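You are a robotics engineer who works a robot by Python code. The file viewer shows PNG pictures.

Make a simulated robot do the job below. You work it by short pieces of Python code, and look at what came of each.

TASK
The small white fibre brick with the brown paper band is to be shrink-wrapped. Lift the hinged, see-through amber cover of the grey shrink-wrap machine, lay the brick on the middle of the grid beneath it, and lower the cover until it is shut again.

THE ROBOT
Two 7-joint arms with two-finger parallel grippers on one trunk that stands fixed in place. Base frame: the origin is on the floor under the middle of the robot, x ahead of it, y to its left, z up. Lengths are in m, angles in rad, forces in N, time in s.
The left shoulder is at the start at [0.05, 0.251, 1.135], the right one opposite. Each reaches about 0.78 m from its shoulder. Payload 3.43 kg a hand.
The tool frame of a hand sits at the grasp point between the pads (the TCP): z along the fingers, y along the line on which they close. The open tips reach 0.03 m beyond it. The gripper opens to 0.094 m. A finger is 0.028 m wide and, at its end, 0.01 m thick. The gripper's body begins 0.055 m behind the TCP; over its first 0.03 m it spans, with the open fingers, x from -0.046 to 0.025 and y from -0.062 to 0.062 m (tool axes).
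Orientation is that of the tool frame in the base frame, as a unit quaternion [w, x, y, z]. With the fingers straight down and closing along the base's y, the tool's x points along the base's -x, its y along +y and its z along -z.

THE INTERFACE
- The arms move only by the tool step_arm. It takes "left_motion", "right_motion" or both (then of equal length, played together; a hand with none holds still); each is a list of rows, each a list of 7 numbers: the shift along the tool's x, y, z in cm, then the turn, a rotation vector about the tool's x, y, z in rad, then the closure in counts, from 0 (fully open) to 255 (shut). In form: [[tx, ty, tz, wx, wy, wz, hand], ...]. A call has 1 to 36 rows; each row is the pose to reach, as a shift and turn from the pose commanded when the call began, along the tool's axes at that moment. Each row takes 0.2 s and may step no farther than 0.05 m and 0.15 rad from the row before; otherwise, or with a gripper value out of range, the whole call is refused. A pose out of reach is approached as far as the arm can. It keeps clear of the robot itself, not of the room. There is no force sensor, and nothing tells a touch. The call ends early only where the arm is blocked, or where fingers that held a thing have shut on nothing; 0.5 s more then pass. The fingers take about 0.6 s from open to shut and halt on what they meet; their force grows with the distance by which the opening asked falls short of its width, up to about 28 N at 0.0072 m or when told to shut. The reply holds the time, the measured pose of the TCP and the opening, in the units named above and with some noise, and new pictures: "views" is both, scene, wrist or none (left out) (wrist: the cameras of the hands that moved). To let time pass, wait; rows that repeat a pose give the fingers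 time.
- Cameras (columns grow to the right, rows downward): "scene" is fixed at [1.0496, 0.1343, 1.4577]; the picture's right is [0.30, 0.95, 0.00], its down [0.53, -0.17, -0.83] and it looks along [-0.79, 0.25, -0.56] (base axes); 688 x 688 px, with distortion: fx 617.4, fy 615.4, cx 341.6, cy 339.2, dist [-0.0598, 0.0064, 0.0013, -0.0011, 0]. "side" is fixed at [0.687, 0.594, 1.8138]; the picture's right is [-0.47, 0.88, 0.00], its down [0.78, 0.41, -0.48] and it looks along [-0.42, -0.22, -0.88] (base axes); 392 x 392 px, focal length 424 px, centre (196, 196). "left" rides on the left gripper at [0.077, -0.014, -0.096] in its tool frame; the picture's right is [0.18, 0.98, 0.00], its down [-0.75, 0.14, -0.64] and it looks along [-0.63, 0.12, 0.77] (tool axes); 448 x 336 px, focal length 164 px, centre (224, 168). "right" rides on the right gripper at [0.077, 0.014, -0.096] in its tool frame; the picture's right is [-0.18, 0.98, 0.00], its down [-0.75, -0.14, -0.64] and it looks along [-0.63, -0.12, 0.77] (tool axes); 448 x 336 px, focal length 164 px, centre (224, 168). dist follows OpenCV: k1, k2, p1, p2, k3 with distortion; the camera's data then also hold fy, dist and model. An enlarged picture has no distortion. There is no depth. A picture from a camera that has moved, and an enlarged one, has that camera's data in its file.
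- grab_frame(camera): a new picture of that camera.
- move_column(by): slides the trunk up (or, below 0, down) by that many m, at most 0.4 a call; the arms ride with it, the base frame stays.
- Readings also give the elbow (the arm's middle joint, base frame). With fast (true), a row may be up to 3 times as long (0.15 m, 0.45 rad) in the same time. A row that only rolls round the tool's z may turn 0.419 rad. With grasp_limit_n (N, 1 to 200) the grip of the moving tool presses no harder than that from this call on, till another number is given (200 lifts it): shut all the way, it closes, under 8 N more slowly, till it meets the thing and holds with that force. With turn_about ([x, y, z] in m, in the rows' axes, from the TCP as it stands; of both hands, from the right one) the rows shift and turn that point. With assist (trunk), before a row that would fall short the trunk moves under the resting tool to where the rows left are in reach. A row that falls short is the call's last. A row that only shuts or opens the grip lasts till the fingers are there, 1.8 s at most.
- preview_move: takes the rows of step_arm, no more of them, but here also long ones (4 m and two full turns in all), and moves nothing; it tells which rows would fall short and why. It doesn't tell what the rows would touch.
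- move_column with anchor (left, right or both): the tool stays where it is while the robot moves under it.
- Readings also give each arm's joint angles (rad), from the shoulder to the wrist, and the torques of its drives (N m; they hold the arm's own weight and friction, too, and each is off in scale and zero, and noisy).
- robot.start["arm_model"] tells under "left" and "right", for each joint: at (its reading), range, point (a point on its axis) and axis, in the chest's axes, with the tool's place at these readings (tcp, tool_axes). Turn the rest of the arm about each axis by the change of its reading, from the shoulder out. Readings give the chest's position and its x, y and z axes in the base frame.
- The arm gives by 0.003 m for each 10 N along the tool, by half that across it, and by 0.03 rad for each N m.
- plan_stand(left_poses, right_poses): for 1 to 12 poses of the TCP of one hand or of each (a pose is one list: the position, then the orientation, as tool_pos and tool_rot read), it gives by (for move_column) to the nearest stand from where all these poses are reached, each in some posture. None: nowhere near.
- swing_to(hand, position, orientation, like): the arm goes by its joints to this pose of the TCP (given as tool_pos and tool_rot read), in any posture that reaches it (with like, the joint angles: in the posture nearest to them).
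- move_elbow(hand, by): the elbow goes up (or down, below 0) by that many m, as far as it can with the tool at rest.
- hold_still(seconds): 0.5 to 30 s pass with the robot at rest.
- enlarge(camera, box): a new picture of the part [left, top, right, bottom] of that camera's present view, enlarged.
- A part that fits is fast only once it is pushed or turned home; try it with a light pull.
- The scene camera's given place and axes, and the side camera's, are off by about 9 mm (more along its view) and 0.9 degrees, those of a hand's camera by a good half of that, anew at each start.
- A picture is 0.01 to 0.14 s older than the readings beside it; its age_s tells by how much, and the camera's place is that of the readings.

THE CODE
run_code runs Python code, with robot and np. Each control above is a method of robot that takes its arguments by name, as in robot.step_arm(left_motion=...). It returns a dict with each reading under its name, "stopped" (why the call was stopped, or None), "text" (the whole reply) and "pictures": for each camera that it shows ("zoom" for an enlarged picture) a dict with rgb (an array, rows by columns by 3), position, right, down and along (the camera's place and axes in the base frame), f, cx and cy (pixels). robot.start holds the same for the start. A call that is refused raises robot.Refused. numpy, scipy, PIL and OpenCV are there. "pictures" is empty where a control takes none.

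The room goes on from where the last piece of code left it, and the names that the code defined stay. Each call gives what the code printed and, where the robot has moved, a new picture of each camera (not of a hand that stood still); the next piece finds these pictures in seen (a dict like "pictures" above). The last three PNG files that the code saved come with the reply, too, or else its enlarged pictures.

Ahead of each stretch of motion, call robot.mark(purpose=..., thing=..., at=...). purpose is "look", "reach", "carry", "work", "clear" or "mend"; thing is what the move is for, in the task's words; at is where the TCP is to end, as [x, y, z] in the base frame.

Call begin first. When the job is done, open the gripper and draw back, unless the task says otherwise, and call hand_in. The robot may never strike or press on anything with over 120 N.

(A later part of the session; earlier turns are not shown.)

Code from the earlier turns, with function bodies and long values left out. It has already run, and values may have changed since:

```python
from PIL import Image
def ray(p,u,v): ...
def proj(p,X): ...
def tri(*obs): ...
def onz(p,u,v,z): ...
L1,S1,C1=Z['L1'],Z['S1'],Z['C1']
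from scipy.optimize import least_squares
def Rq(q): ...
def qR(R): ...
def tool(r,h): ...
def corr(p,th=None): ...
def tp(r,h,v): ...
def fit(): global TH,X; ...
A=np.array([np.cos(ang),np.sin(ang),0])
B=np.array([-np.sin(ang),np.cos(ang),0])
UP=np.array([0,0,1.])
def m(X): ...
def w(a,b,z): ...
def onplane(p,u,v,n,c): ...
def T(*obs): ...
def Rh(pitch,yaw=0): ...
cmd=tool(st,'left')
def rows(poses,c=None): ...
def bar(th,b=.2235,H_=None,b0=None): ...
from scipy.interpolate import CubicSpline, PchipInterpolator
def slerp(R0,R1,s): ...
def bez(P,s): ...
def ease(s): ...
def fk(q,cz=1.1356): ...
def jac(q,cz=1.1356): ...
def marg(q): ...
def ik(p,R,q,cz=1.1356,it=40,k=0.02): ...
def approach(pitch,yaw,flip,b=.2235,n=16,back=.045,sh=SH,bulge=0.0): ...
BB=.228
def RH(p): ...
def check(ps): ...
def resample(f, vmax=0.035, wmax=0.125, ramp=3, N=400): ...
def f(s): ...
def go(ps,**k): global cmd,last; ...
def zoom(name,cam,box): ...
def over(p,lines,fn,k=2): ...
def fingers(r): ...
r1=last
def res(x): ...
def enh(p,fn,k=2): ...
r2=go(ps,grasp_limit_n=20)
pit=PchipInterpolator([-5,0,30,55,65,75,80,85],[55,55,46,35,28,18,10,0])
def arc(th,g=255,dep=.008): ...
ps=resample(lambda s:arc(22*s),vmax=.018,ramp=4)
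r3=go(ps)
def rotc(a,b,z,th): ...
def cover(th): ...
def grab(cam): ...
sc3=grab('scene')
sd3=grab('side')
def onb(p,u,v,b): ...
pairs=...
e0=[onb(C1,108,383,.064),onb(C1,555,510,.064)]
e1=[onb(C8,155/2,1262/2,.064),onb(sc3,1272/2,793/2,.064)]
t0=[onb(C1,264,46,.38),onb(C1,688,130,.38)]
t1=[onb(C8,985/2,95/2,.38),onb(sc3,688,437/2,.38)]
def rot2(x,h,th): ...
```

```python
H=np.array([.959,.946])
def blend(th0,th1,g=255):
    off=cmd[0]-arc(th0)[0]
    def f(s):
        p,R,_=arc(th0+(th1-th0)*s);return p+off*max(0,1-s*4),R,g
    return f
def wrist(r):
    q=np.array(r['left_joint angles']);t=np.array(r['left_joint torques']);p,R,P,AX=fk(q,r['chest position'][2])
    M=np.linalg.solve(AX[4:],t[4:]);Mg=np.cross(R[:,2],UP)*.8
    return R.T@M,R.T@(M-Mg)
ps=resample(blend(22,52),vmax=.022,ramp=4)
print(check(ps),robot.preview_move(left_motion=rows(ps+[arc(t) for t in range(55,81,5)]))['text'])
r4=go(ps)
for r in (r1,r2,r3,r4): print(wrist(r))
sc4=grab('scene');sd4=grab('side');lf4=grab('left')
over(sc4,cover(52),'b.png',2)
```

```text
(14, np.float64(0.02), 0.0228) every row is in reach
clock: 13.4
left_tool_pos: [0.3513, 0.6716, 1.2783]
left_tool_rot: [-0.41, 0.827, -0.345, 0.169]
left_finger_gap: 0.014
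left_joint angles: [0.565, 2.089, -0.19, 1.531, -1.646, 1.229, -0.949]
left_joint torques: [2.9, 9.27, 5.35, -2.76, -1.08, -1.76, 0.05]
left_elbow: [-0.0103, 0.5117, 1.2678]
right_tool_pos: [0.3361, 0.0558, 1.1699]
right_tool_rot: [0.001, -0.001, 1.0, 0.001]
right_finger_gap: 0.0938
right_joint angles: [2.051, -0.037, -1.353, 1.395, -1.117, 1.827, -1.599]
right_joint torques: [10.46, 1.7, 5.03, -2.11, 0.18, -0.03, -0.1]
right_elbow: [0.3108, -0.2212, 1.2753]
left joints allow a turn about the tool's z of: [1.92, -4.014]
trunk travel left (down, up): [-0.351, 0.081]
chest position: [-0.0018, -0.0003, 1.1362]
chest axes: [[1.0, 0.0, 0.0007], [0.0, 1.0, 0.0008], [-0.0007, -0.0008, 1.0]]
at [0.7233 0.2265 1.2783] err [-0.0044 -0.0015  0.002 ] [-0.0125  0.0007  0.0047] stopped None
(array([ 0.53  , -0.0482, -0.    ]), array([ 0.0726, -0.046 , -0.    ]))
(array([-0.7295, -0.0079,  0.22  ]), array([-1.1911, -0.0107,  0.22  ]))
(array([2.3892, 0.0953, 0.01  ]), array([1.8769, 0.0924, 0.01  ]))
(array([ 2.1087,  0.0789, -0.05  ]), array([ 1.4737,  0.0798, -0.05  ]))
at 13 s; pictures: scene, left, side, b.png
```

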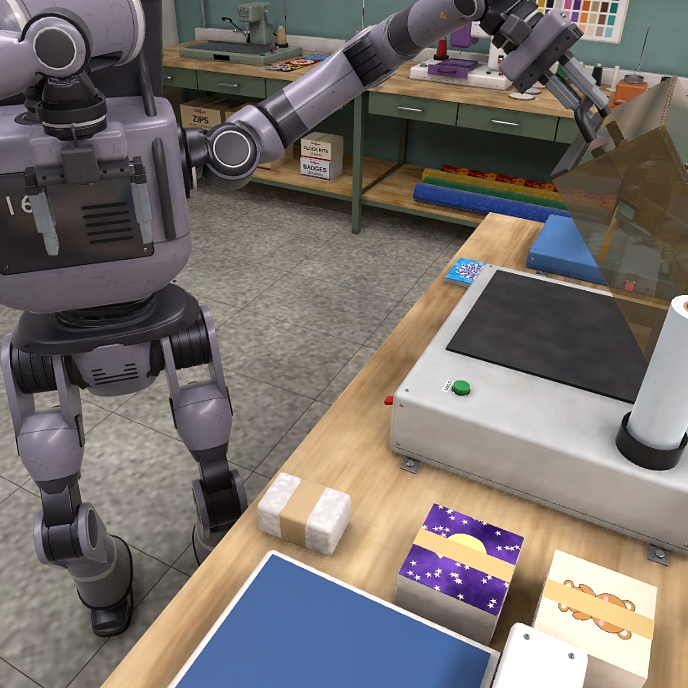

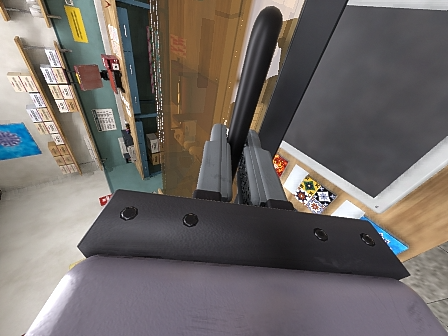

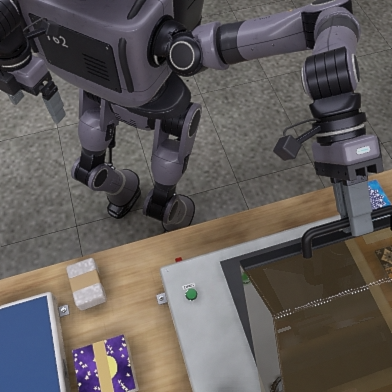

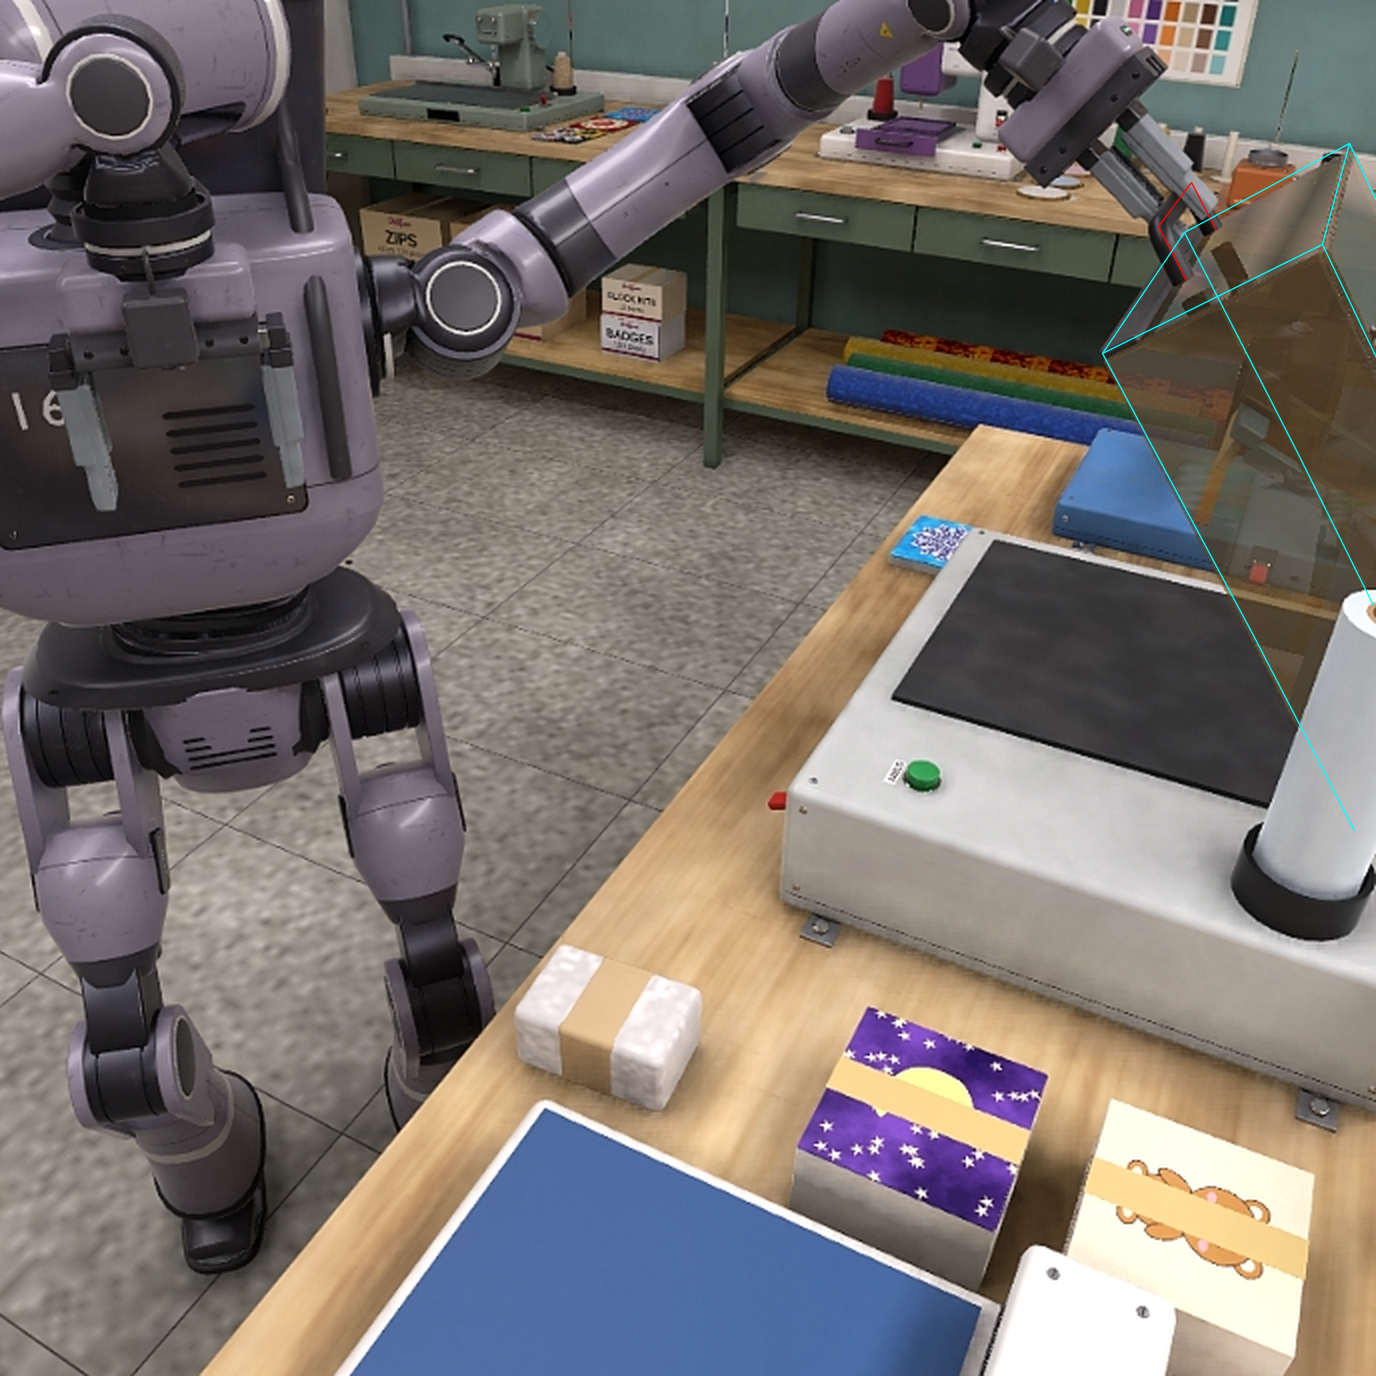

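```python
ps=resample(blend(52,62),vmax=.012,ramp=2)
print(check(ps))
r5=go(ps)
print(wrist(r5))
zoom('C9','scene',[550,20,688,190]);over(C9,cover(62)+fingers(r5),'a.png',2)
```

```text
(8, np.float64(0.011), 0.0194)
clock: 15.4
left_tool_pos: [0.3921, 0.7152, 1.3103]
left_tool_rot: [-0.455, 0.803, -0.335, 0.188]
left_finger_gap: 0.014
left_joint angles: [0.25, 2.091, 0.023, 1.257, -1.634, 1.066, -1.051]
left_joint torques: [5.7, 12.02, 5.63, -2.47, -1.07, -2.17, -0.07]
left_elbow: [0.0311, 0.5096, 1.2842]
right_tool_pos: [0.3362, 0.056, 1.1699]
right_tool_rot: [0.0, -0.001, 1.0, 0.001]
right_finger_gap: 0.0938
right_joint angles: [2.051, -0.037, -1.353, 1.395, -1.117, 1.827, -1.599]
right_joint torques: [10.47, 2.08, 5.06, -1.81, 0.14, -0.05, -0.1]
right_elbow: [0.3108, -0.2212, 1.2753]
left joints allow a turn about the tool's z of: [1.92, -4.014]
trunk travel left (down, up): [-0.351, 0.081]
chest position: [-0.0017, -0.0001, 1.1361]
chest axes: [[1.0, 0.0, 0.0005], [0.0, 1.0, 0.0005], [-0.0005, -0.0005, 1.0]]
at [0.783  0.2285 1.3103] err [-0.0042  0.0005  0.0006] [-0.0109  0.0014  0.0043] stopped None
(array([2.4714, 0.0503, 0.07  ]), array([1.7852, 0.0519, 0.07  ]))
at 15 s; pictures: scene, left, side, a.png
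```

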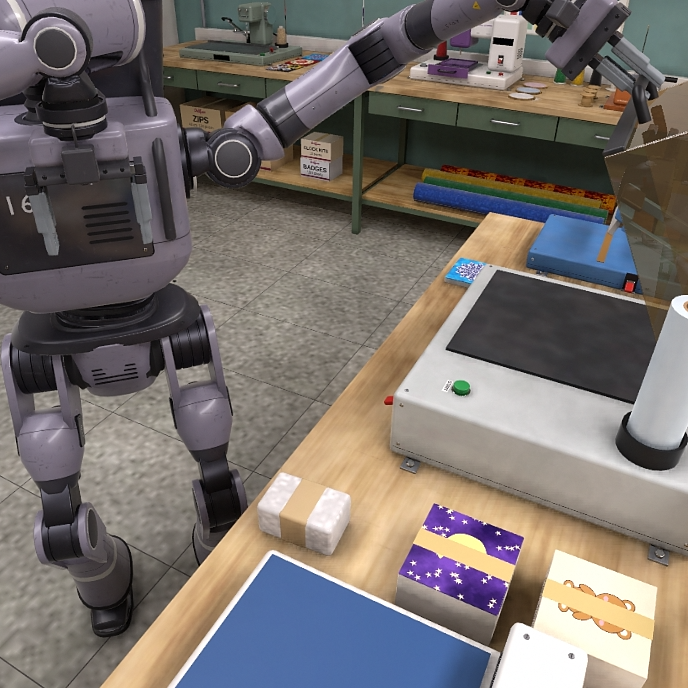

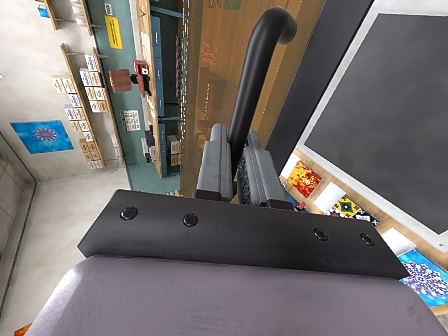

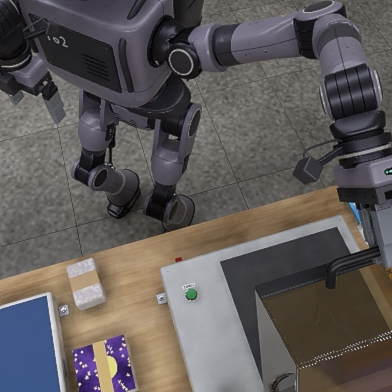

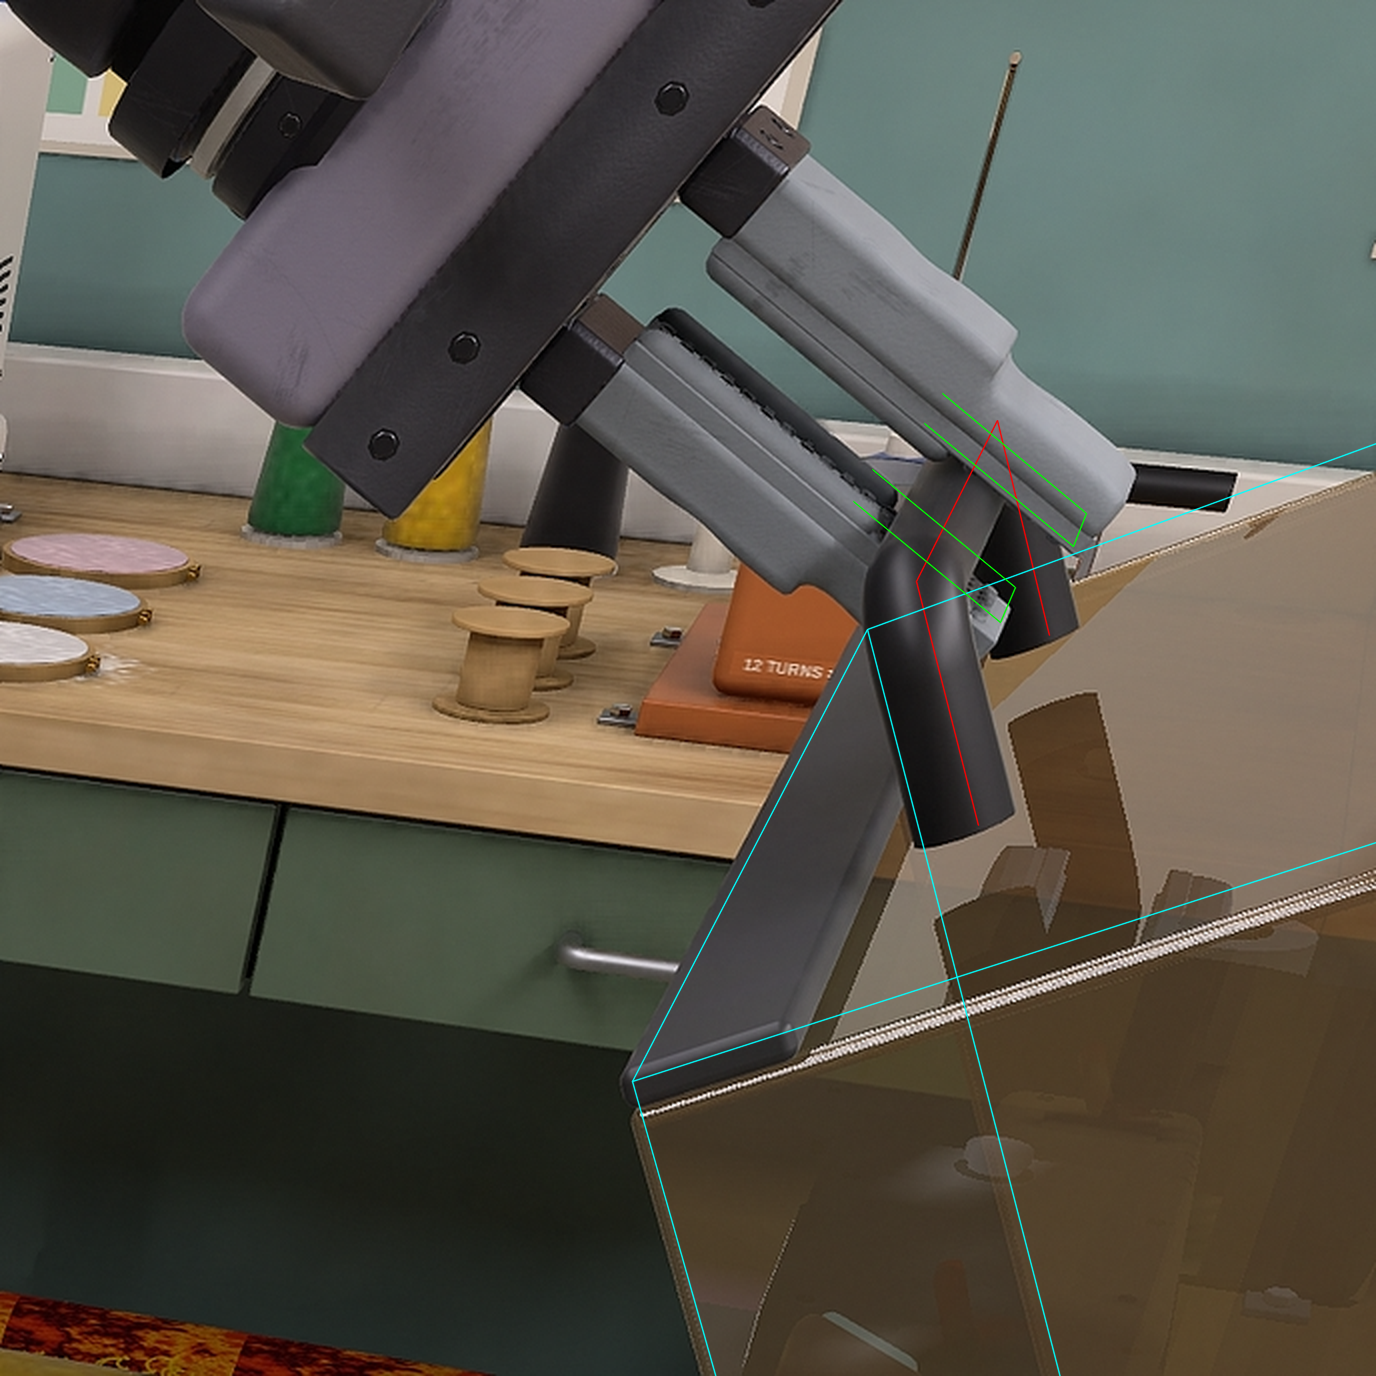

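```python
robot.mark(purpose='clear',thing='handle of the amber cover',at=[float(x) for x in cmd[0]-cmd[1][:,2]*.06])
r6=go([(cmd[0]-A*.002,cmd[1],168)])
print(wrist(r6))
zoom('C10','scene',[550,20,688,190]);over(C10,cover(62)+fingers(r6),'a.png',2)
```

```text
clock: 16.0
left_tool_pos: [0.3924, 0.7144, 1.3074]
left_tool_rot: [-0.455, 0.803, -0.333, 0.191]
left_finger_gap: 0.0319
left_joint angles: [0.262, 2.084, 0.012, 1.265, -1.641, 1.061, -1.044]
left_joint torques: [5.38, 11.7, 5.11, -1.29, -0.35, -0.9, 0.04]
left_elbow: [0.0336, 0.5113, 1.2833]
right_tool_pos: [0.3356, 0.0559, 1.1683]
right_tool_rot: [0.0, -0.001, 1.0, 0.0]
right_finger_gap: 0.0938
right_joint angles: [2.051, -0.037, -1.353, 1.395, -1.117, 1.827, -1.599]
right_joint torques: [10.04, 1.82, 5.53, -1.77, 0.15, -0.03, -0.09]
right_elbow: [0.3108, -0.2212, 1.2753]
left joints allow a turn about the tool's z of: [1.92, -4.014]
trunk travel left (down, up): [-0.351, 0.081]
chest position: [0.0004, 0.0011, 1.1355]
chest axes: [[1.0, 0.0, 0.0], [0.0, 1.0, -0.0003], [0.0, 0.0003, 1.0]]
at [0.7826 0.2277 1.3074] err [-0.0025 -0.0003 -0.0023] [-0.0082  0.0044 -0.0017] stopped None
(array([ 0.9909,  0.0865, -0.04  ]), array([ 0.3038,  0.0841, -0.04  ]))
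at 16 s; pictures: scene, left, side, a.png
```

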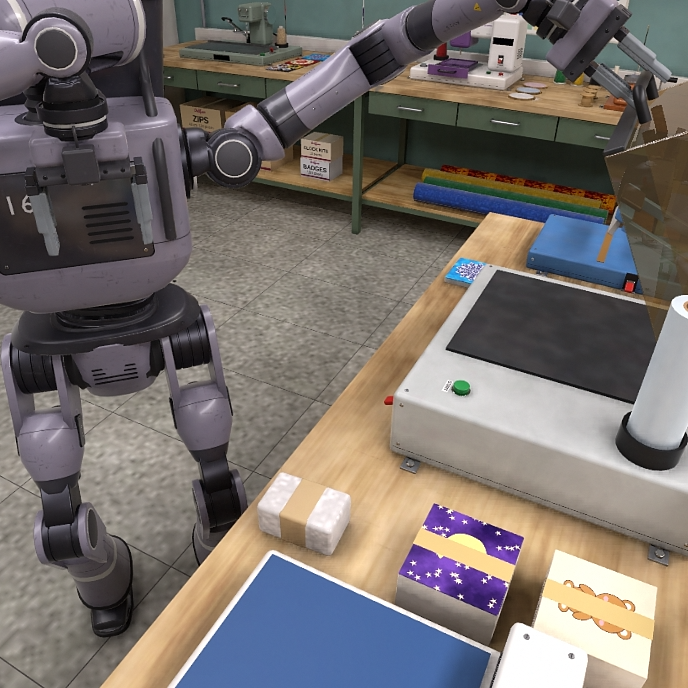

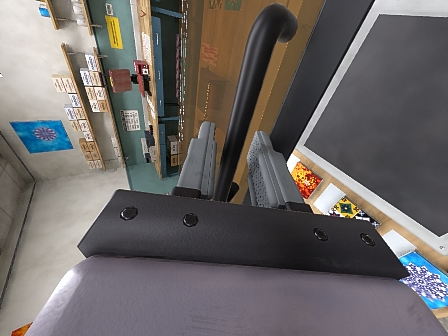

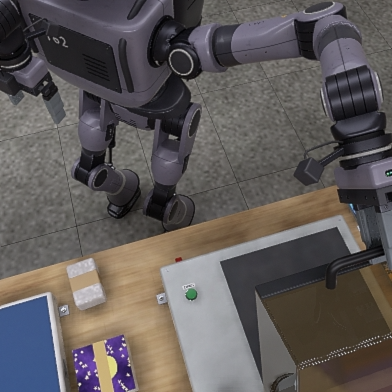

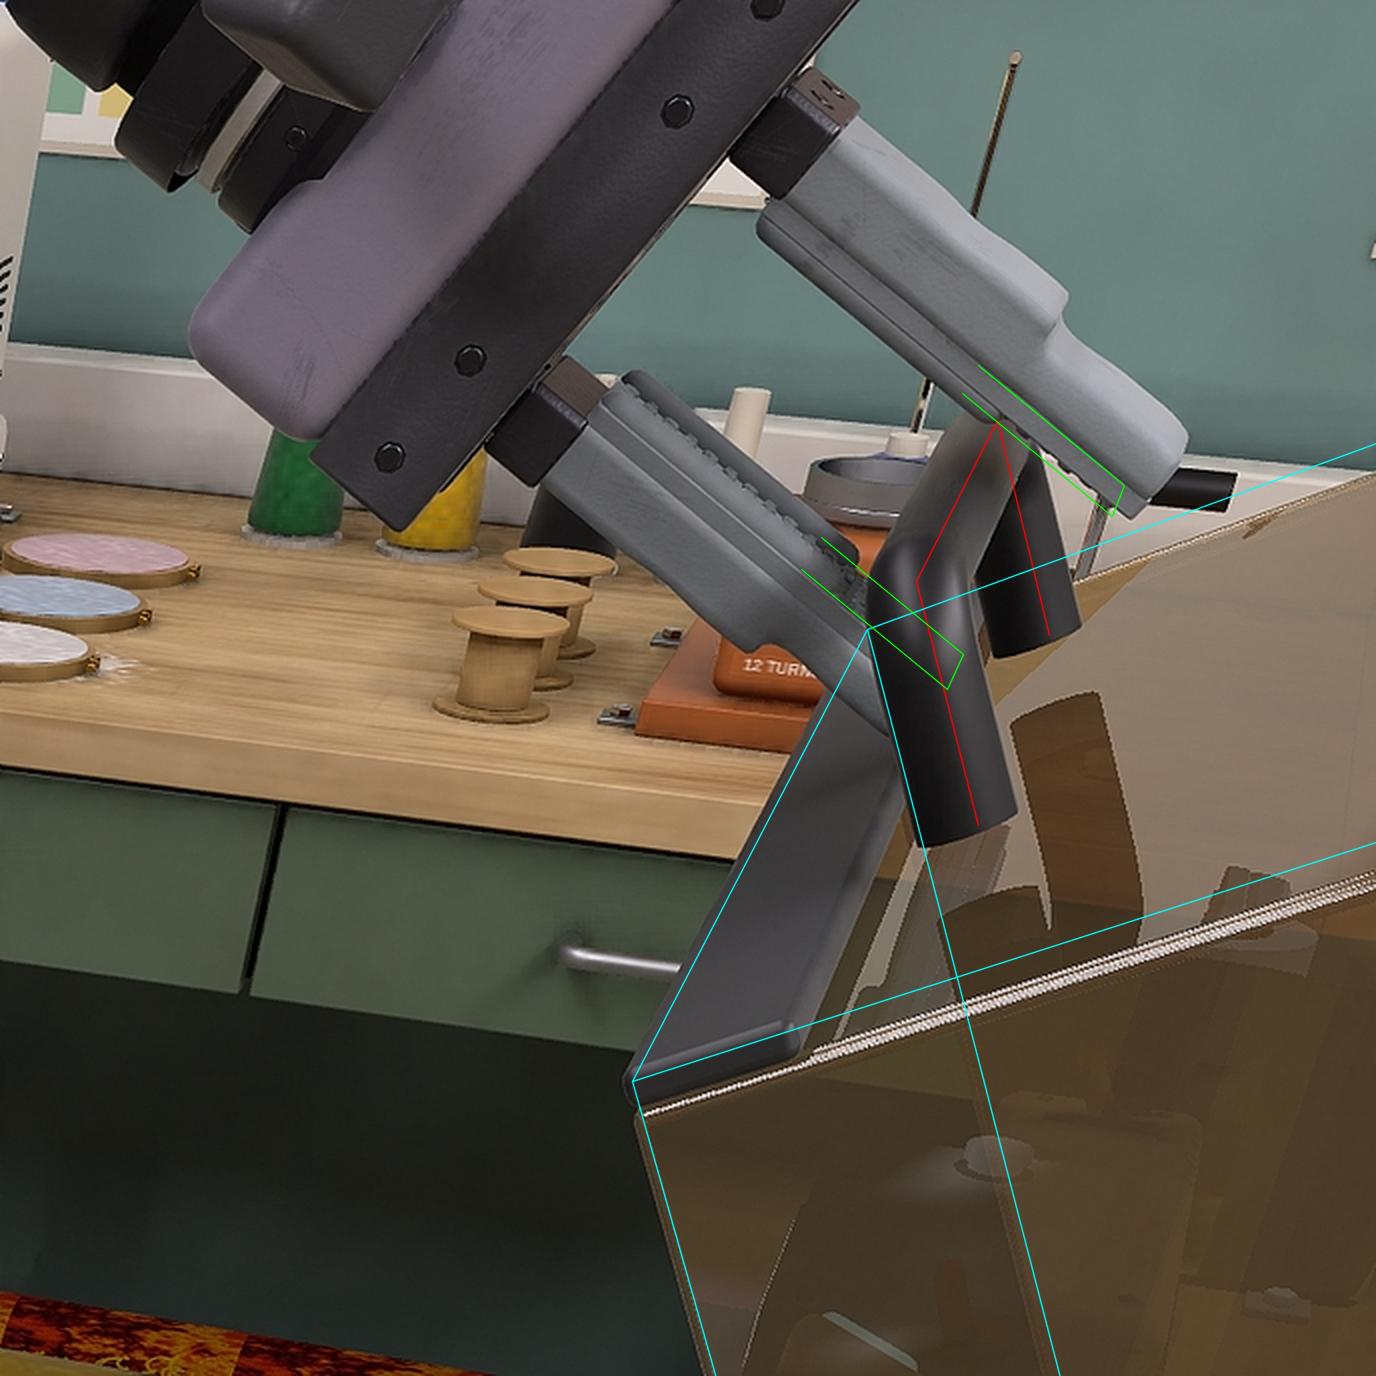

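```python
def Rb(yaw,tilt,sgn):
    y_=np.radians(yaw);t=np.radians(tilt);u=A*np.cos(y_)+B*np.sin(y_)
    z=u*np.sin(t)-UP*np.cos(t);x=sgn*(u*np.cos(t)+UP*np.sin(t));return np.array([x,np.cross(z,x),z]).T
bc=np.mean([X[n] for n in ('bandNR','bandFR','bandNL','bandFL')],0);print(m(bc))
print(m(onplane(corr(C2),209,478,B,-.2515)),m(onplane(corr(C2),348,530,B,-.249)))
def sm(s,a,b): return ease(float(np.clip((s-a)/(b-a),0,1)))
def lin(s,a,b,e=.15):
    # nearly even ramp with soft ends
    u=float(np.clip((s-a)/(b-a),0,1));k=1/(1-e)
    return k*u*u/(2*e) if u<e else (1-k*(1-u)**2/(2*e) if u>1-e else k*(u-e/2))
def polypath(P):
    P=np.array(P);c=np.r_[0,np.cumsum(np.linalg.norm(np.diff(P,axis=0),axis=1)+1e-9)]
    return (lambda s:np.array([np.interp(s*c[-1],c,P[:,i]) for i in range(3)])),c[-1]
def handpts(p,R,g):
    h=.047*(1-g/255);L=[]
    for sx in (-1,1):
        for sy in (-1,1):
            L+=[[sx*.014,sy*(h+.01),.03],[sx*.014,sy*h,.03],[sx*.014,sy*(h+.015),0],[.025 if sx>0 else -.046,sy*.062,-.055],[sx*.035,sy*.05,-.11],[sx*.045,sy*.045,-.19],[sx*.03,sy*.03,-.235],[.09+sx*.02,-.016+sy*.02,-.11]]
    return p+np.array(L)@R.T
def clear(ps,th=62):
    o=[]
    for p,R,g in ps:
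        d=[];db=[]
        for Q in handpts(p,R,g):
            a,b,z=m(Q);a,z=rot2(np.array([a,z]),H,-th);v=np.array([a,b,z])
            d.append(np.linalg.norm(np.maximum(0,np.maximum([.598,.062,.93]-v,v-[.951,.382,1.057]))))
            db.append(np.linalg.norm(np.maximum(0,np.maximum([.564,.15,.9692]-v,v-[.564,.29,.9692])))-.007)
        o.append((round(min(d)*1000),round(min(db)*1000)))
    return o
c0=cmd;PL={}
for sgn in (1,-1):
    Rg=Rb(4.3,20,sgn);gb=np.r_[bc[:2],.862]-A*.005
    p1=c0[0]-c0[1][:,2]*.035;pre=gb-Rg[:,2]*.06
    pf,Ln=polypath([c0[0]]+[bez([p1,p1-c0[1][:,2]*.13,pre-Rg[:,2]*.06+UP*.12,pre],s) for s in np.linspace(0,1,200)]+[gb])
    def f(s,pf=pf,Ln=Ln,Rg=Rg): return pf(s),slerp(c0[1],Rg,lin(s,.04/Ln,1-.07/Ln)),168*(1-sm(s,.08/Ln,.6))
    ps=resample(f,vmax=.04,wmax=.12,ramp=5)
    Rp=Rb(0,20,sgn);gp=w(.77,.22,.975)
    print(sgn,check(ps),robot.preview_move(left_motion=rows(ps+[(gb+UP*.15,Rg,255),(w(.65,.1,1.03),Rp,255),(gp+UP*.04,Rp,255),(gp,Rp,255)]))['text'],clear(ps))
    q=np.array(r6['left_joint angles'])
    for p,R,_ in ps: q,e,P=ik(p,R,q,it=8)
    print(q,P[3]);PL[sgn]=ps
```

```text
[ 0.5565 -0.2185  0.8689]
[ 0.5408 -0.2515  0.8211] [ 0.5744 -0.249   0.8211]
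1 (25, np.float64(0.0397), 0.1175) left hand would fall short: row 20, 21, 22, 23, 24, 25, 26 (row 20: joint 1, 2 at its end (1 is at the shoulder); short by 0.037 m and 0.052 rad; another posture of the arm reaches the last pose; with assist the robot looks for a place from which the rows are in reach) [(7, 15), (17, 8), (35, 16), (55, 38), (74, 58), (89, 73), (94, 89), (98, 110), (105, 134), (115, 161), (131, 190), (153, 221), (182, 254), (214, 288), (247, 324), (271, 351), (283, 366), (297, 383), (314, 403), (333, 426), (348, 447), (352, 458), (353, 466), (354, 472), (355, 474)]
[-1.1519  2.5656  0.7913  1.4926 -1.5882  1.0391  1.9301] [0.2908 0.4012 1.2275]
-1 (25, np.float64(0.0397), 0.1101) left hand would fall short: row 20, 21, 22, 23, 24, 25, 26 (row 20: joint 1, 2 at its end (1 is at the shoulder); short by 0.025 m and 0.035 rad; another posture of the arm reaches the last pose; with assist the robot looks for a place from which the rows are in reach) [(7, 15), (17, 8), (35, 16), (55, 38), (74, 58), (89, 73), (94, 88), (98, 111), (104, 142), (118, 178), (145, 213), (179, 243), (209, 277), (238, 307), (266, 330), (285, 355), (306, 381), (328, 407), (352, 429), (372, 451), (387, 468), (391, 474), (393, 479), (394, 482), (395, 483)]
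[-1.1519  2.5656  0.7911  1.4933 -1.5885  1.039  -1.211 ] [0.2908 0.4012 1.2275]
at 16 s; pictures: scene, side
```

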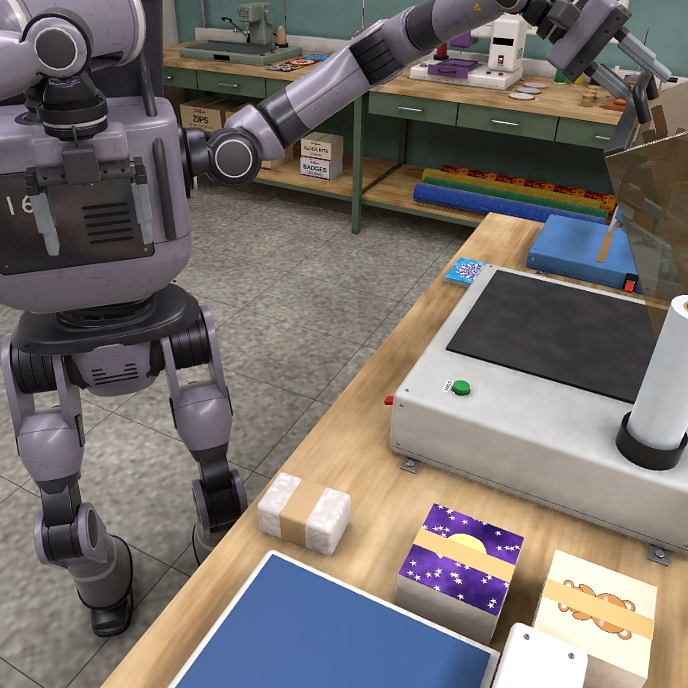

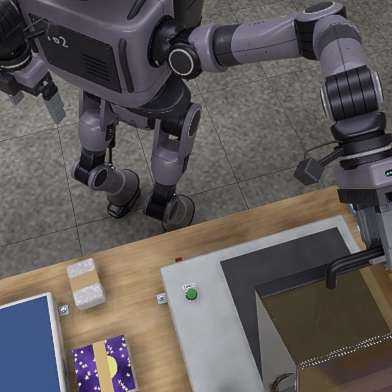

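```python
c0=cmd;p1=c0[0]-c0[1][:,2]*.035
pe=p1-c0[1][:,2]*.05-A*.04-B*.02
pf,Ln=polypath([c0[0]]+[bez([p1,p1-c0[1][:,2]*.05,pe],s) for s in np.linspace(0,1,50)])
def f(s): return pf(s),slerp(c0[1],RH(38),sm(s,.3,1)),168*(1-sm(s,.35,.95))
wd=resample(f,vmax=.03,ramp=3);print(check(wd),clear(wd),robot.preview_move(left_motion=rows(wd))['text'])
q=np.array(r6['left_joint angles'])
for p,R,_ in wd: q,e,P=ik(p,R,q,it=8,k=0)
qs=q;print(qs)
C={}
for sgn in (1,-1):
    Rg=Rb(4.3,20,sgn);pre=gb-Rg[:,2]*.10
    for j3 in (-.3,-.8,-1.2,-1.6):
        q,e,P=ik(pre,Rg,np.array([1.2,.5,j3,1.4,-1.5,1.2,.4 if sgn>0 else -2.2]),k=0)
        path=[fk(qs+(q-qs)*s) for s in np.linspace(0,1,9)]
        print(sgn,q.round(2),round(e,4),P[3].round(2),'clear',min(c[0] for c in clear([(p,R,0) for p,R,_,_ in path])))
        print('   ',[tuple(float(x) for x in m(p).round(2)) for p,_,_,_ in path]);C[sgn,j3]=q
```

```text
(8, np.float64(0.0242), 0.0522) [(7, 15), (18, 8), (36, 17), (54, 38), (77, 61), (99, 77), (112, 86), (116, 89)] every row is in reach
[ 0.4704  2.2423  0.0237  1.478  -1.4892  1.3817 -0.9614]
1 [ 1.2   0.48 -1.05  1.59 -2.28  1.97  1.69] 0.0 [0.31 0.37 1.05] clear 14
    [(0.67, 0.21, 1.35), (0.7, 0.23, 1.26), (0.72, 0.21, 1.16), (0.72, 0.17, 1.07), (0.71, 0.1, 1.01), (0.68, 0.01, 0.96), (0.64, -0.07, 0.94), (0.58, -0.15, 0.94), (0.52, -0.22, 0.96)]
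1 [ 1.34  0.54 -1.24  1.59 -2.12  1.86  1.77] 0.0 [0.31 0.39 1.08] clear 15
    [(0.67, 0.21, 1.35), (0.7, 0.23, 1.25), (0.72, 0.21, 1.16), (0.72, 0.16, 1.07), (0.7, 0.09, 1.01), (0.67, 0.0, 0.97), (0.63, -0.08, 0.95), (0.58, -0.16, 0.94), (0.52, -0.22, 0.96)]
1 [ 1.48  0.56 -1.44  1.59 -1.99  1.75  1.83] 0.0 [0.31 0.39 1.11] clear 13
    [(0.67, 0.21, 1.35), (0.7, 0.23, 1.25), (0.72, 0.21, 1.15), (0.72, 0.16, 1.07), (0.7, 0.08, 1.0), (0.67, -0.01, 0.97), (0.62, -0.09, 0.95), (0.57, -0.16, 0.95), (0.52, -0.22, 0.96)]
1 [ 1.63  0.57 -1.66  1.59 -1.85  1.62  1.88] 0.0 [0.31 0.39 1.15] clear 11
    [(0.67, 0.21, 1.35), (0.7, 0.23, 1.25), (0.72, 0.21, 1.15), (0.72, 0.15, 1.06), (0.7, 0.06, 1.0), (0.66, -0.03, 0.96), (0.61, -0.11, 0.95), (0.56, -0.18, 0.95), (0.52, -0.22, 0.96)]
-1 [ 1.25  0.51 -1.12  1.59 -2.21  1.93 -1.42] 0.0 [0.31 0.38 1.06] clear 16
    [(0.67, 0.21, 1.35), (0.7, 0.23, 1.25), (0.72, 0.21, 1.16), (0.72, 0.16, 1.07), (0.71, 0.09, 1.01), (0.68, 0.01, 0.96), (0.63, -0.07, 0.94), (0.58, -0.15, 0.94), (0.52, -0.22, 0.96)]
-1 [ 1.39  0.55 -1.32  1.59 -2.07  1.82 -1.34] 0.0 [0.31 0.39 1.09] clear 15
    [(0.67, 0.21, 1.35), (0.7, 0.23, 1.25), (0.72, 0.21, 1.15), (0.72, 0.16, 1.07), (0.7, 0.08, 1.01), (0.67, -0.0, 0.97), (0.63, -0.09, 0.95), (0.57, -0.16, 0.95), (0.52, -0.22, 0.96)]
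-1 [ 1.52  0.57 -1.5   1.59 -1.95  1.71 -1.3 ] 0.0 [0.31 0.39 1.12] clear 13
    [(0.67, 0.21, 1.35), (0.7, 0.23, 1.25), (0.72, 0.21, 1.15), (0.72, 0.15, 1.06), (0.7, 0.07, 1.0), (0.67, -0.02, 0.97), (0.62, -0.1, 0.95), (0.57, -0.17, 0.95), (0.52, -0.22, 0.96)]
-1 [ 1.66  0.57 -1.7   1.59 -1.83  1.6  -1.26] 0.0 [0.31 0.39 1.16] clear 10
    [(0.67, 0.21, 1.35), (0.7, 0.23, 1.25), (0.72, 0.21, 1.14), (0.72, 0.14, 1.06), (0.7, 0.06, 1.0), (0.66, -0.03, 0.96), (0.61, -0.11, 0.95), (0.56, -0.18, 0.95), (0.52, -0.22, 0.96)]
at 16 s; pictures: scene, side
```

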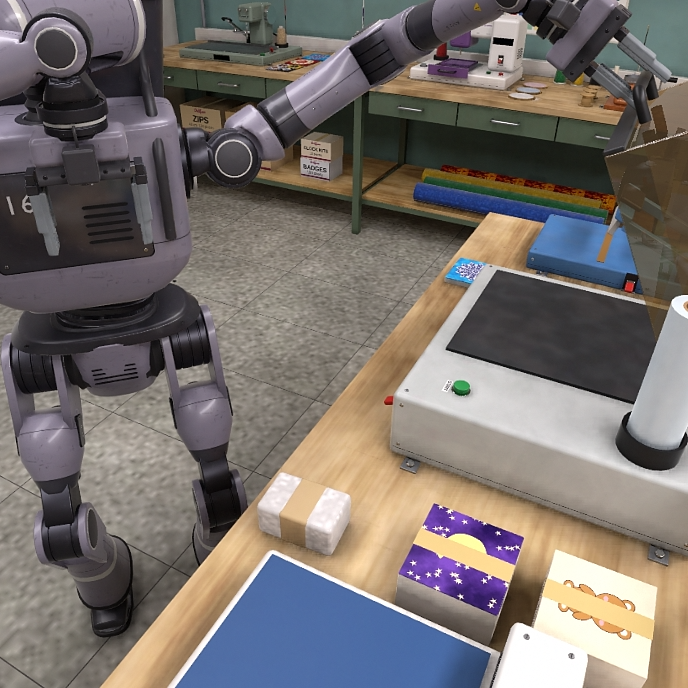

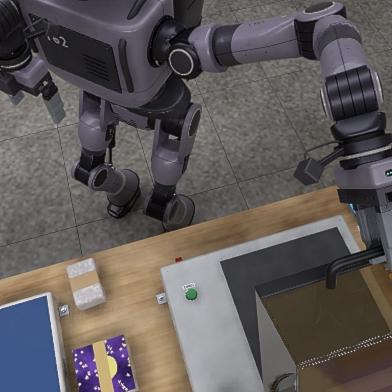

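```python
for sgn in (-1,):
  for via in ((.6,.25,1.0),(.68,.15,1.0),(.55,.1,1.05),(.65,-.2,1.3),(.5,.3,1.1)):
    Rg=Rb(4.3,15,sgn);pre=gb-Rg[:,2]*.05
    pf,Ln=polypath([c0[0]]+[bez([p1,p1-c0[1][:,2]*.16,w(*via),pre+UP*.15,pre],s) for s in np.linspace(0,1,200)]+[gb])
    def f(s): return pf(s),slerp(c0[1],Rg,lin(s,.3,1-.07/Ln)),168*(1-sm(s,.08/Ln,.6))
    ps=resample(f,vmax=.04,wmax=.12,ramp=5)
    print(via,check(ps),robot.preview_move(left_motion=rows(ps))['text'][:150])
pe=w(.64,.16,1.335)
pf,Ln=polypath([c0[0]]+[bez([p1,p1-c0[1][:,2]*.075,pe],s) for s in np.linspace(0,1,50)])
Rg=Rb(4.3,17,-1)
def f(s): return pf(s),slerp(c0[1],Rg,.25*lin(s,.2,1)),168*(1-sm(s,.3,.95))
wd=resample(f,vmax=.035,ramp=3.5);print(check(wd),clear(wd),robot.preview_move(left_motion=rows(wd))['text'])
q=np.array(r6['left_joint angles'])
for p,R,_ in wd: q,e,P=ik(p,R,q,it=8,k=0)
qs=q;print(qs)
for tgt in (w(.53,-.17,1.06),w(.53,-.19,1.03),w(.53,-.14,1.09)):
    q,e,P=ik(tgt,Rg,np.array([1.7,.6,-1.7,1.6,-1.7,1.5,-1.3]),k=0)
    path=[fk(qs+(q-qs)*s) for s in np.linspace(0,1,9)]
    print(q.round(2),round(e,4),P[3].round(2),'clear',min(c[0] for c in clear([(p,R,0) for p,R,_,_ in path])))
    print('   ',[tuple(float(x) for x in m(p).round(2)) for p,_,_,_ in path])
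```

```text
(0.6, 0.25, 1.0) (28, np.float64(0.0399), 0.1197) left hand would fall short: row 24, 25, 26, 27, 28 (row 24: joint 1, 2 at its end (1 is at the shoulder); short by 0.038 m and 0.035 rad; another post
(0.68, 0.15, 1.0) (28, np.float64(0.0394), 0.1182) left hand would fall short: row 23, 24, 25, 26, 27, 28 (row 23: joint 1, 2 at its end (1 is at the shoulder); short by 0.006 m and 0.017 rad; another 
(0.55, 0.1, 1.05) (28, np.float64(0.0396), 0.119) left hand would fall short: row 23, 24, 25, 26, 27, 28 (row 23: joint 1, 2 at its end (1 is at the shoulder); short by 0.007 m and 0.017 rad; another 
(0.65, -0.2, 1.3) (29, np.float64(0.0389), 0.1168) left hand would fall short: row 24, 25, 26, 27, 28, 29 (row 24: joint 1, 2 at its end (1 is at the shoulder); short by 0.04 m and 0.087 rad; another p
(0.5, 0.3, 1.1) (29, np.float64(0.0388), 0.1164) left hand would fall short: row 24, 25, 26, 27, 28, 29 (row 24: joint 1, 2 at its end (1 is at the shoulder); short by 0.006 m and 0.017 rad; another 
(9, np.float64(0.0311), 0.1055) [(7, 14), (19, 8), (39, 20), (64, 47), (90, 71), (112, 88), (124, 96), (125, 100), (126, 102)] every row is in reach
[ 0.5077  2.2275  0.0568  1.6328 -1.4197  1.3961 -1.2072]
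[ 1.89  0.72 -1.66  1.66 -1.61  1.73 -1.38] 0.0 [0.28 0.43 1.21] clear 50
    [(0.64, 0.16, 1.34), (0.66, 0.19, 1.26), (0.68, 0.17, 1.18), (0.68, 0.12, 1.11), (0.66, 0.05, 1.07), (0.63, -0.03, 1.05), (0.59, -0.09, 1.04), (0.56, -0.14, 1.05), (0.53, -0.17, 1.06)]
[ 1.83  0.67 -1.69  1.62 -1.65  1.67 -1.36] 0.0 [0.29 0.42 1.2 ] clear 45
    [(0.64, 0.16, 1.34), (0.67, 0.19, 1.25), (0.68, 0.17, 1.17), (0.68, 0.11, 1.1), (0.67, 0.04, 1.05), (0.64, -0.04, 1.03), (0.6, -0.1, 1.02), (0.56, -0.16, 1.02), (0.53, -0.19, 1.03)]
[ 1.96  0.8  -1.64  1.73 -1.57  1.8  -1.4 ] 0.0 [0.26 0.45 1.22] clear 55
    [(0.64, 0.16, 1.34), (0.66, 0.19, 1.26), (0.67, 0.17, 1.19), (0.67, 0.13, 1.13), (0.65, 0.06, 1.09), (0.62, -0.01, 1.07), (0.59, -0.07, 1.07), (0.56, -0.11, 1.08), (0.53, -0.14, 1.09)]
at 16 s; pictures: scene, side
```

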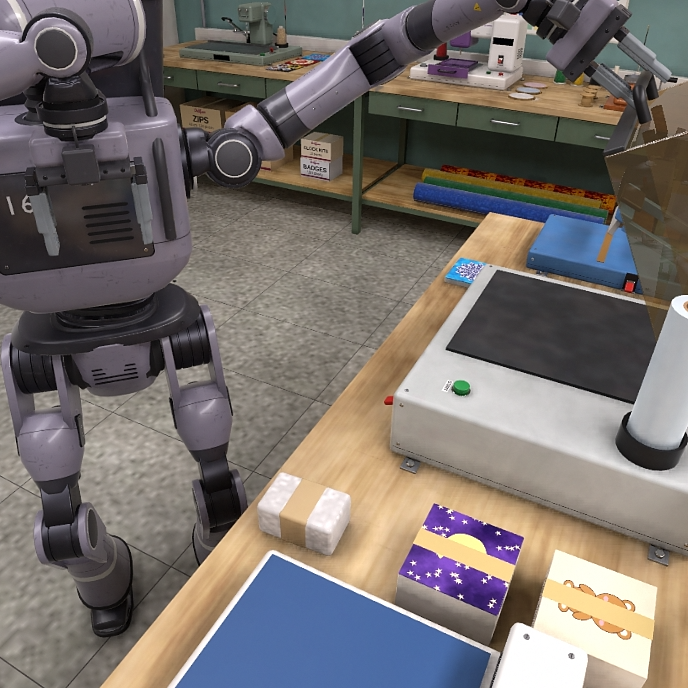

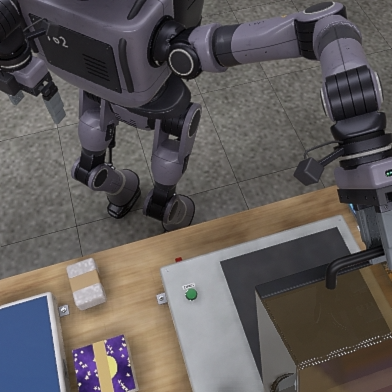

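```python
Rg=Rb(4.3,18,-1)
def tobrick(dz):
    hv=gb+UP*dz
    pf,Ln=polypath([c0[0]]+[bez([p1,p1-c0[1][:,2]*.14,hv+UP*.14+B*.05,hv],s) for s in np.linspace(0,1,200)])
    def f(s): return pf(s),slerp(c0[1],Rg,lin(s,.05/Ln,1)),168*(1-sm(s,.08/Ln,.6))
    return resample(f,vmax=.042,wmax=.13,ramp=4)
for dz in (.10,.12,.14,.16,.18,.2):
    ps=tobrick(dz);print(dz,check(ps),robot.preview_move(left_motion=rows(ps))['text'][:150],clear(ps)[:8])
```

```text
0.1 (21, np.float64(0.0405), 0.1211) left hand would fall short: row 19, 20, 21 (row 19: joint 1, 2 at its end (1 is at the shoulder); short by 0.01 m and 0.017 rad; another posture of th [(8, 14), (22, 8), (43, 24), (67, 51), (85, 68), (93, 81), (94, 97), (96, 124)]
0.12 (21, np.float64(0.0399), 0.1212) left hand would fall short: row 19, 20, 21 (row 19: joint 1, 2 at its end (1 is at the shoulder); short by 0.007 m and 0.0 rad; another posture of the [(8, 14), (21, 8), (43, 24), (67, 50), (85, 69), (95, 81), (97, 96), (98, 122)]
0.14 (20, np.float64(0.0417), 0.1289) left hand would fall short: row 19, 20 (row 19: joint 1, 2 at its end (1 is at the shoulder); short by 0.018 m and 0.017 rad; another posture of the a [(8, 14), (22, 8), (44, 26), (70, 53), (89, 72), (98, 84), (100, 103), (102, 132)]
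0.16 (20, np.float64(0.0413), 0.1283) left hand would fall short: row 19, 20 (row 19: joint 1, 2 at its end (1 is at the shoulder); short by 0.014 m and 0.0 rad; another posture of the arm [(8, 14), (22, 8), (44, 26), (70, 53), (90, 73), (101, 85), (103, 103), (104, 131)]
0.18 (20, np.float64(0.0411), 0.1278) left hand would fall short: row 19, 20 (row 19: joint 1, 2 at its end (1 is at the shoulder); short by 0.014 m and 0.0 rad; another posture of the arm [(8, 14), (22, 8), (44, 25), (70, 53), (91, 74), (103, 86), (107, 103), (108, 131)]
0.2 (20, np.float64(0.0409), 0.1273) left hand would fall short: row 19, 20 (row 19: joint 1, 2 at its end (1 is at the shoulder); short by 0.016 m and 0.017 rad; another posture of the a [(8, 14), (22, 8), (44, 25), (70, 53), (92, 74), (106, 87), (110, 103), (111, 130)]
at 16 s; pictures: scene, side
```

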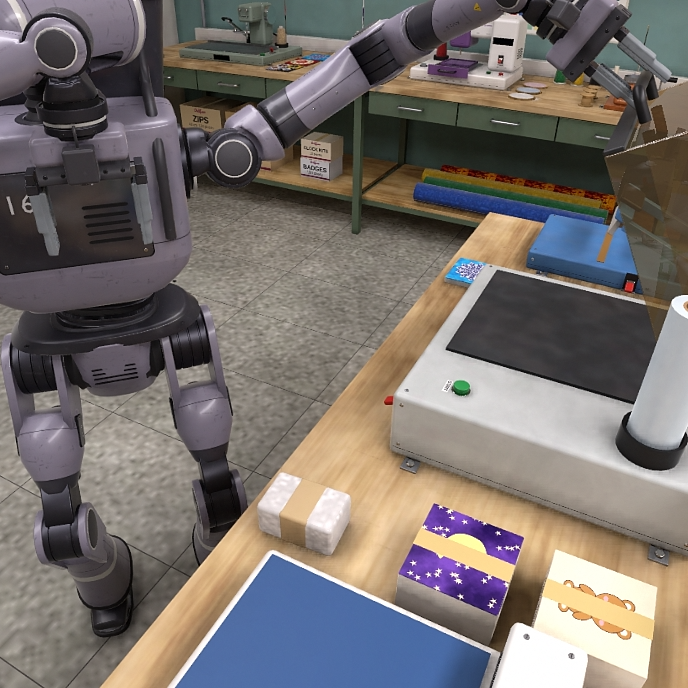

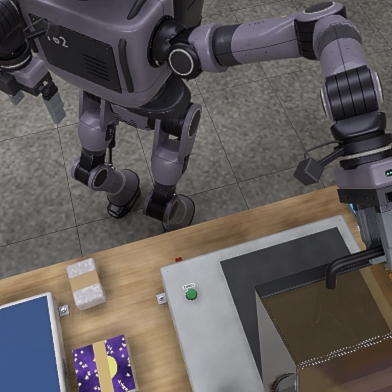

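```python
def first(pe,frac):
    pf,Ln=polypath([c0[0]]+[bez([p1,p1-c0[1][:,2]*.13,pe],s) for s in np.linspace(0,1,100)])
    def f(s): return pf(s),slerp(c0[1],Rg,frac*lin(s,.045/Ln,1)),168*(1-sm(s,.07/Ln,.9))
    return resample(f,vmax=.04,wmax=.13,ramp=3.5)
for pe,frac in (((.58,.10,1.28),.5),((.57,.08,1.23),.65),((.56,.10,1.2),.65),((.55,.12,1.2),.6),((.55,.12,1.15),.7)):
    wd=first(w(*pe),frac);print(pe,check(wd),min(c[0] for c in clear(wd)[4:]),robot.preview_move(left_motion=rows(wd))['text'])
    q=np.array(r6['left_joint angles'])
    for p,R,_ in wd: q,e,P=ik(p,R,q,it=8,k=0)
    qs=q;print(qs.round(2))
    tgt=w(.53,-.20,1.025)
    q,e,P=ik(tgt,Rg,np.array([1.7,.6,-1.7,1.6,-1.7,1.5,-1.3]),k=0)
    path=[fk(qs+(q-qs)*s) for s in np.linspace(0,1,9)]
    print(q.round(2),round(e,4),P[3].round(2),'clear',min(c[0] for c in clear([(p,R,0) for p,R,_,_ in path])))
    print('   ',[tuple(float(x) for x in m(p).round(2)) for p,_,_,_ in path])
```

```text
(0.58, 0.1, 1.28) (12, np.float64(0.0354), 0.1218) 102 every row is in reach
[ 0.47  2.24  0.12  1.85 -1.27  1.48 -1.34]
[ 1.82  0.63 -1.7   1.59 -1.67  1.66 -1.35] 0.0 [0.29 0.41 1.2 ] clear 96
    [(0.58, 0.1, 1.28), (0.61, 0.13, 1.22), (0.63, 0.12, 1.16), (0.64, 0.08, 1.1), (0.63, 0.02, 1.05), (0.61, -0.05, 1.03), (0.58, -0.11, 1.01), (0.55, -0.16, 1.01), (0.53, -0.2, 1.02)]
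(0.57, 0.08, 1.23) (14, np.float64(0.0354), 0.1224) 96 every row is in reach
[ 0.4   2.19  0.11  1.94 -1.25  1.48 -1.47]
[ 1.82  0.63 -1.7   1.59 -1.67  1.66 -1.35] 0.0 [0.29 0.41 1.2 ] clear 117
    [(0.57, 0.08, 1.23), (0.6, 0.11, 1.18), (0.61, 0.1, 1.13), (0.62, 0.06, 1.07), (0.61, 0.01, 1.04), (0.59, -0.06, 1.01), (0.57, -0.12, 1.01), (0.54, -0.17, 1.01), (0.53, -0.2, 1.02)]
(0.56, 0.1, 1.2) (14, np.float64(0.0361), 0.1231) 97 every row is in reach
[ 0.59  2.12 -0.05  2.06 -1.33  1.5  -1.44]
[ 1.82  0.63 -1.7   1.59 -1.67  1.66 -1.35] 0.0 [0.29 0.41 1.2 ] clear 139
    [(0.56, 0.1, 1.2), (0.58, 0.1, 1.16), (0.6, 0.08, 1.11), (0.6, 0.04, 1.07), (0.59, -0.01, 1.04), (0.58, -0.07, 1.02), (0.56, -0.12, 1.01), (0.54, -0.17, 1.01), (0.53, -0.2, 1.02)]
(0.55, 0.12, 1.2) (13, np.float64(0.0375), 0.128) 102 every row is in reach
[ 0.78  2.11 -0.18  2.12 -1.35  1.52 -1.39]
[ 1.82  0.63 -1.7   1.59 -1.67  1.66 -1.35] 0.0 [0.29 0.41 1.2 ] clear 147
    [(0.55, 0.12, 1.2), (0.57, 0.11, 1.16), (0.59, 0.08, 1.12), (0.59, 0.04, 1.08), (0.59, -0.02, 1.05), (0.57, -0.07, 1.03), (0.56, -0.13, 1.02), (0.54, -0.17, 1.02), (0.53, -0.2, 1.02)]
(0.55, 0.12, 1.15) (15, np.float64(0.0364), 0.1207) 94 every row is in reach
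[ 0.84  2.07 -0.35  2.2  -1.4   1.49 -1.5 ]
[ 1.82  0.63 -1.7   1.59 -1.67  1.66 -1.35] 0.0 [0.29 0.41 1.2 ] clear 166
    [(0.55, 0.12, 1.15), (0.57, 0.1, 1.12), (0.58, 0.07, 1.08), (0.58, 0.02, 1.06), (0.58, -0.03, 1.04), (0.57, -0.08, 1.02), (0.55, -0.13, 1.02), (0.54, -0.17, 1.02), (0.53, -0.2, 1.02)]
at 16 s; pictures: scene, side
```

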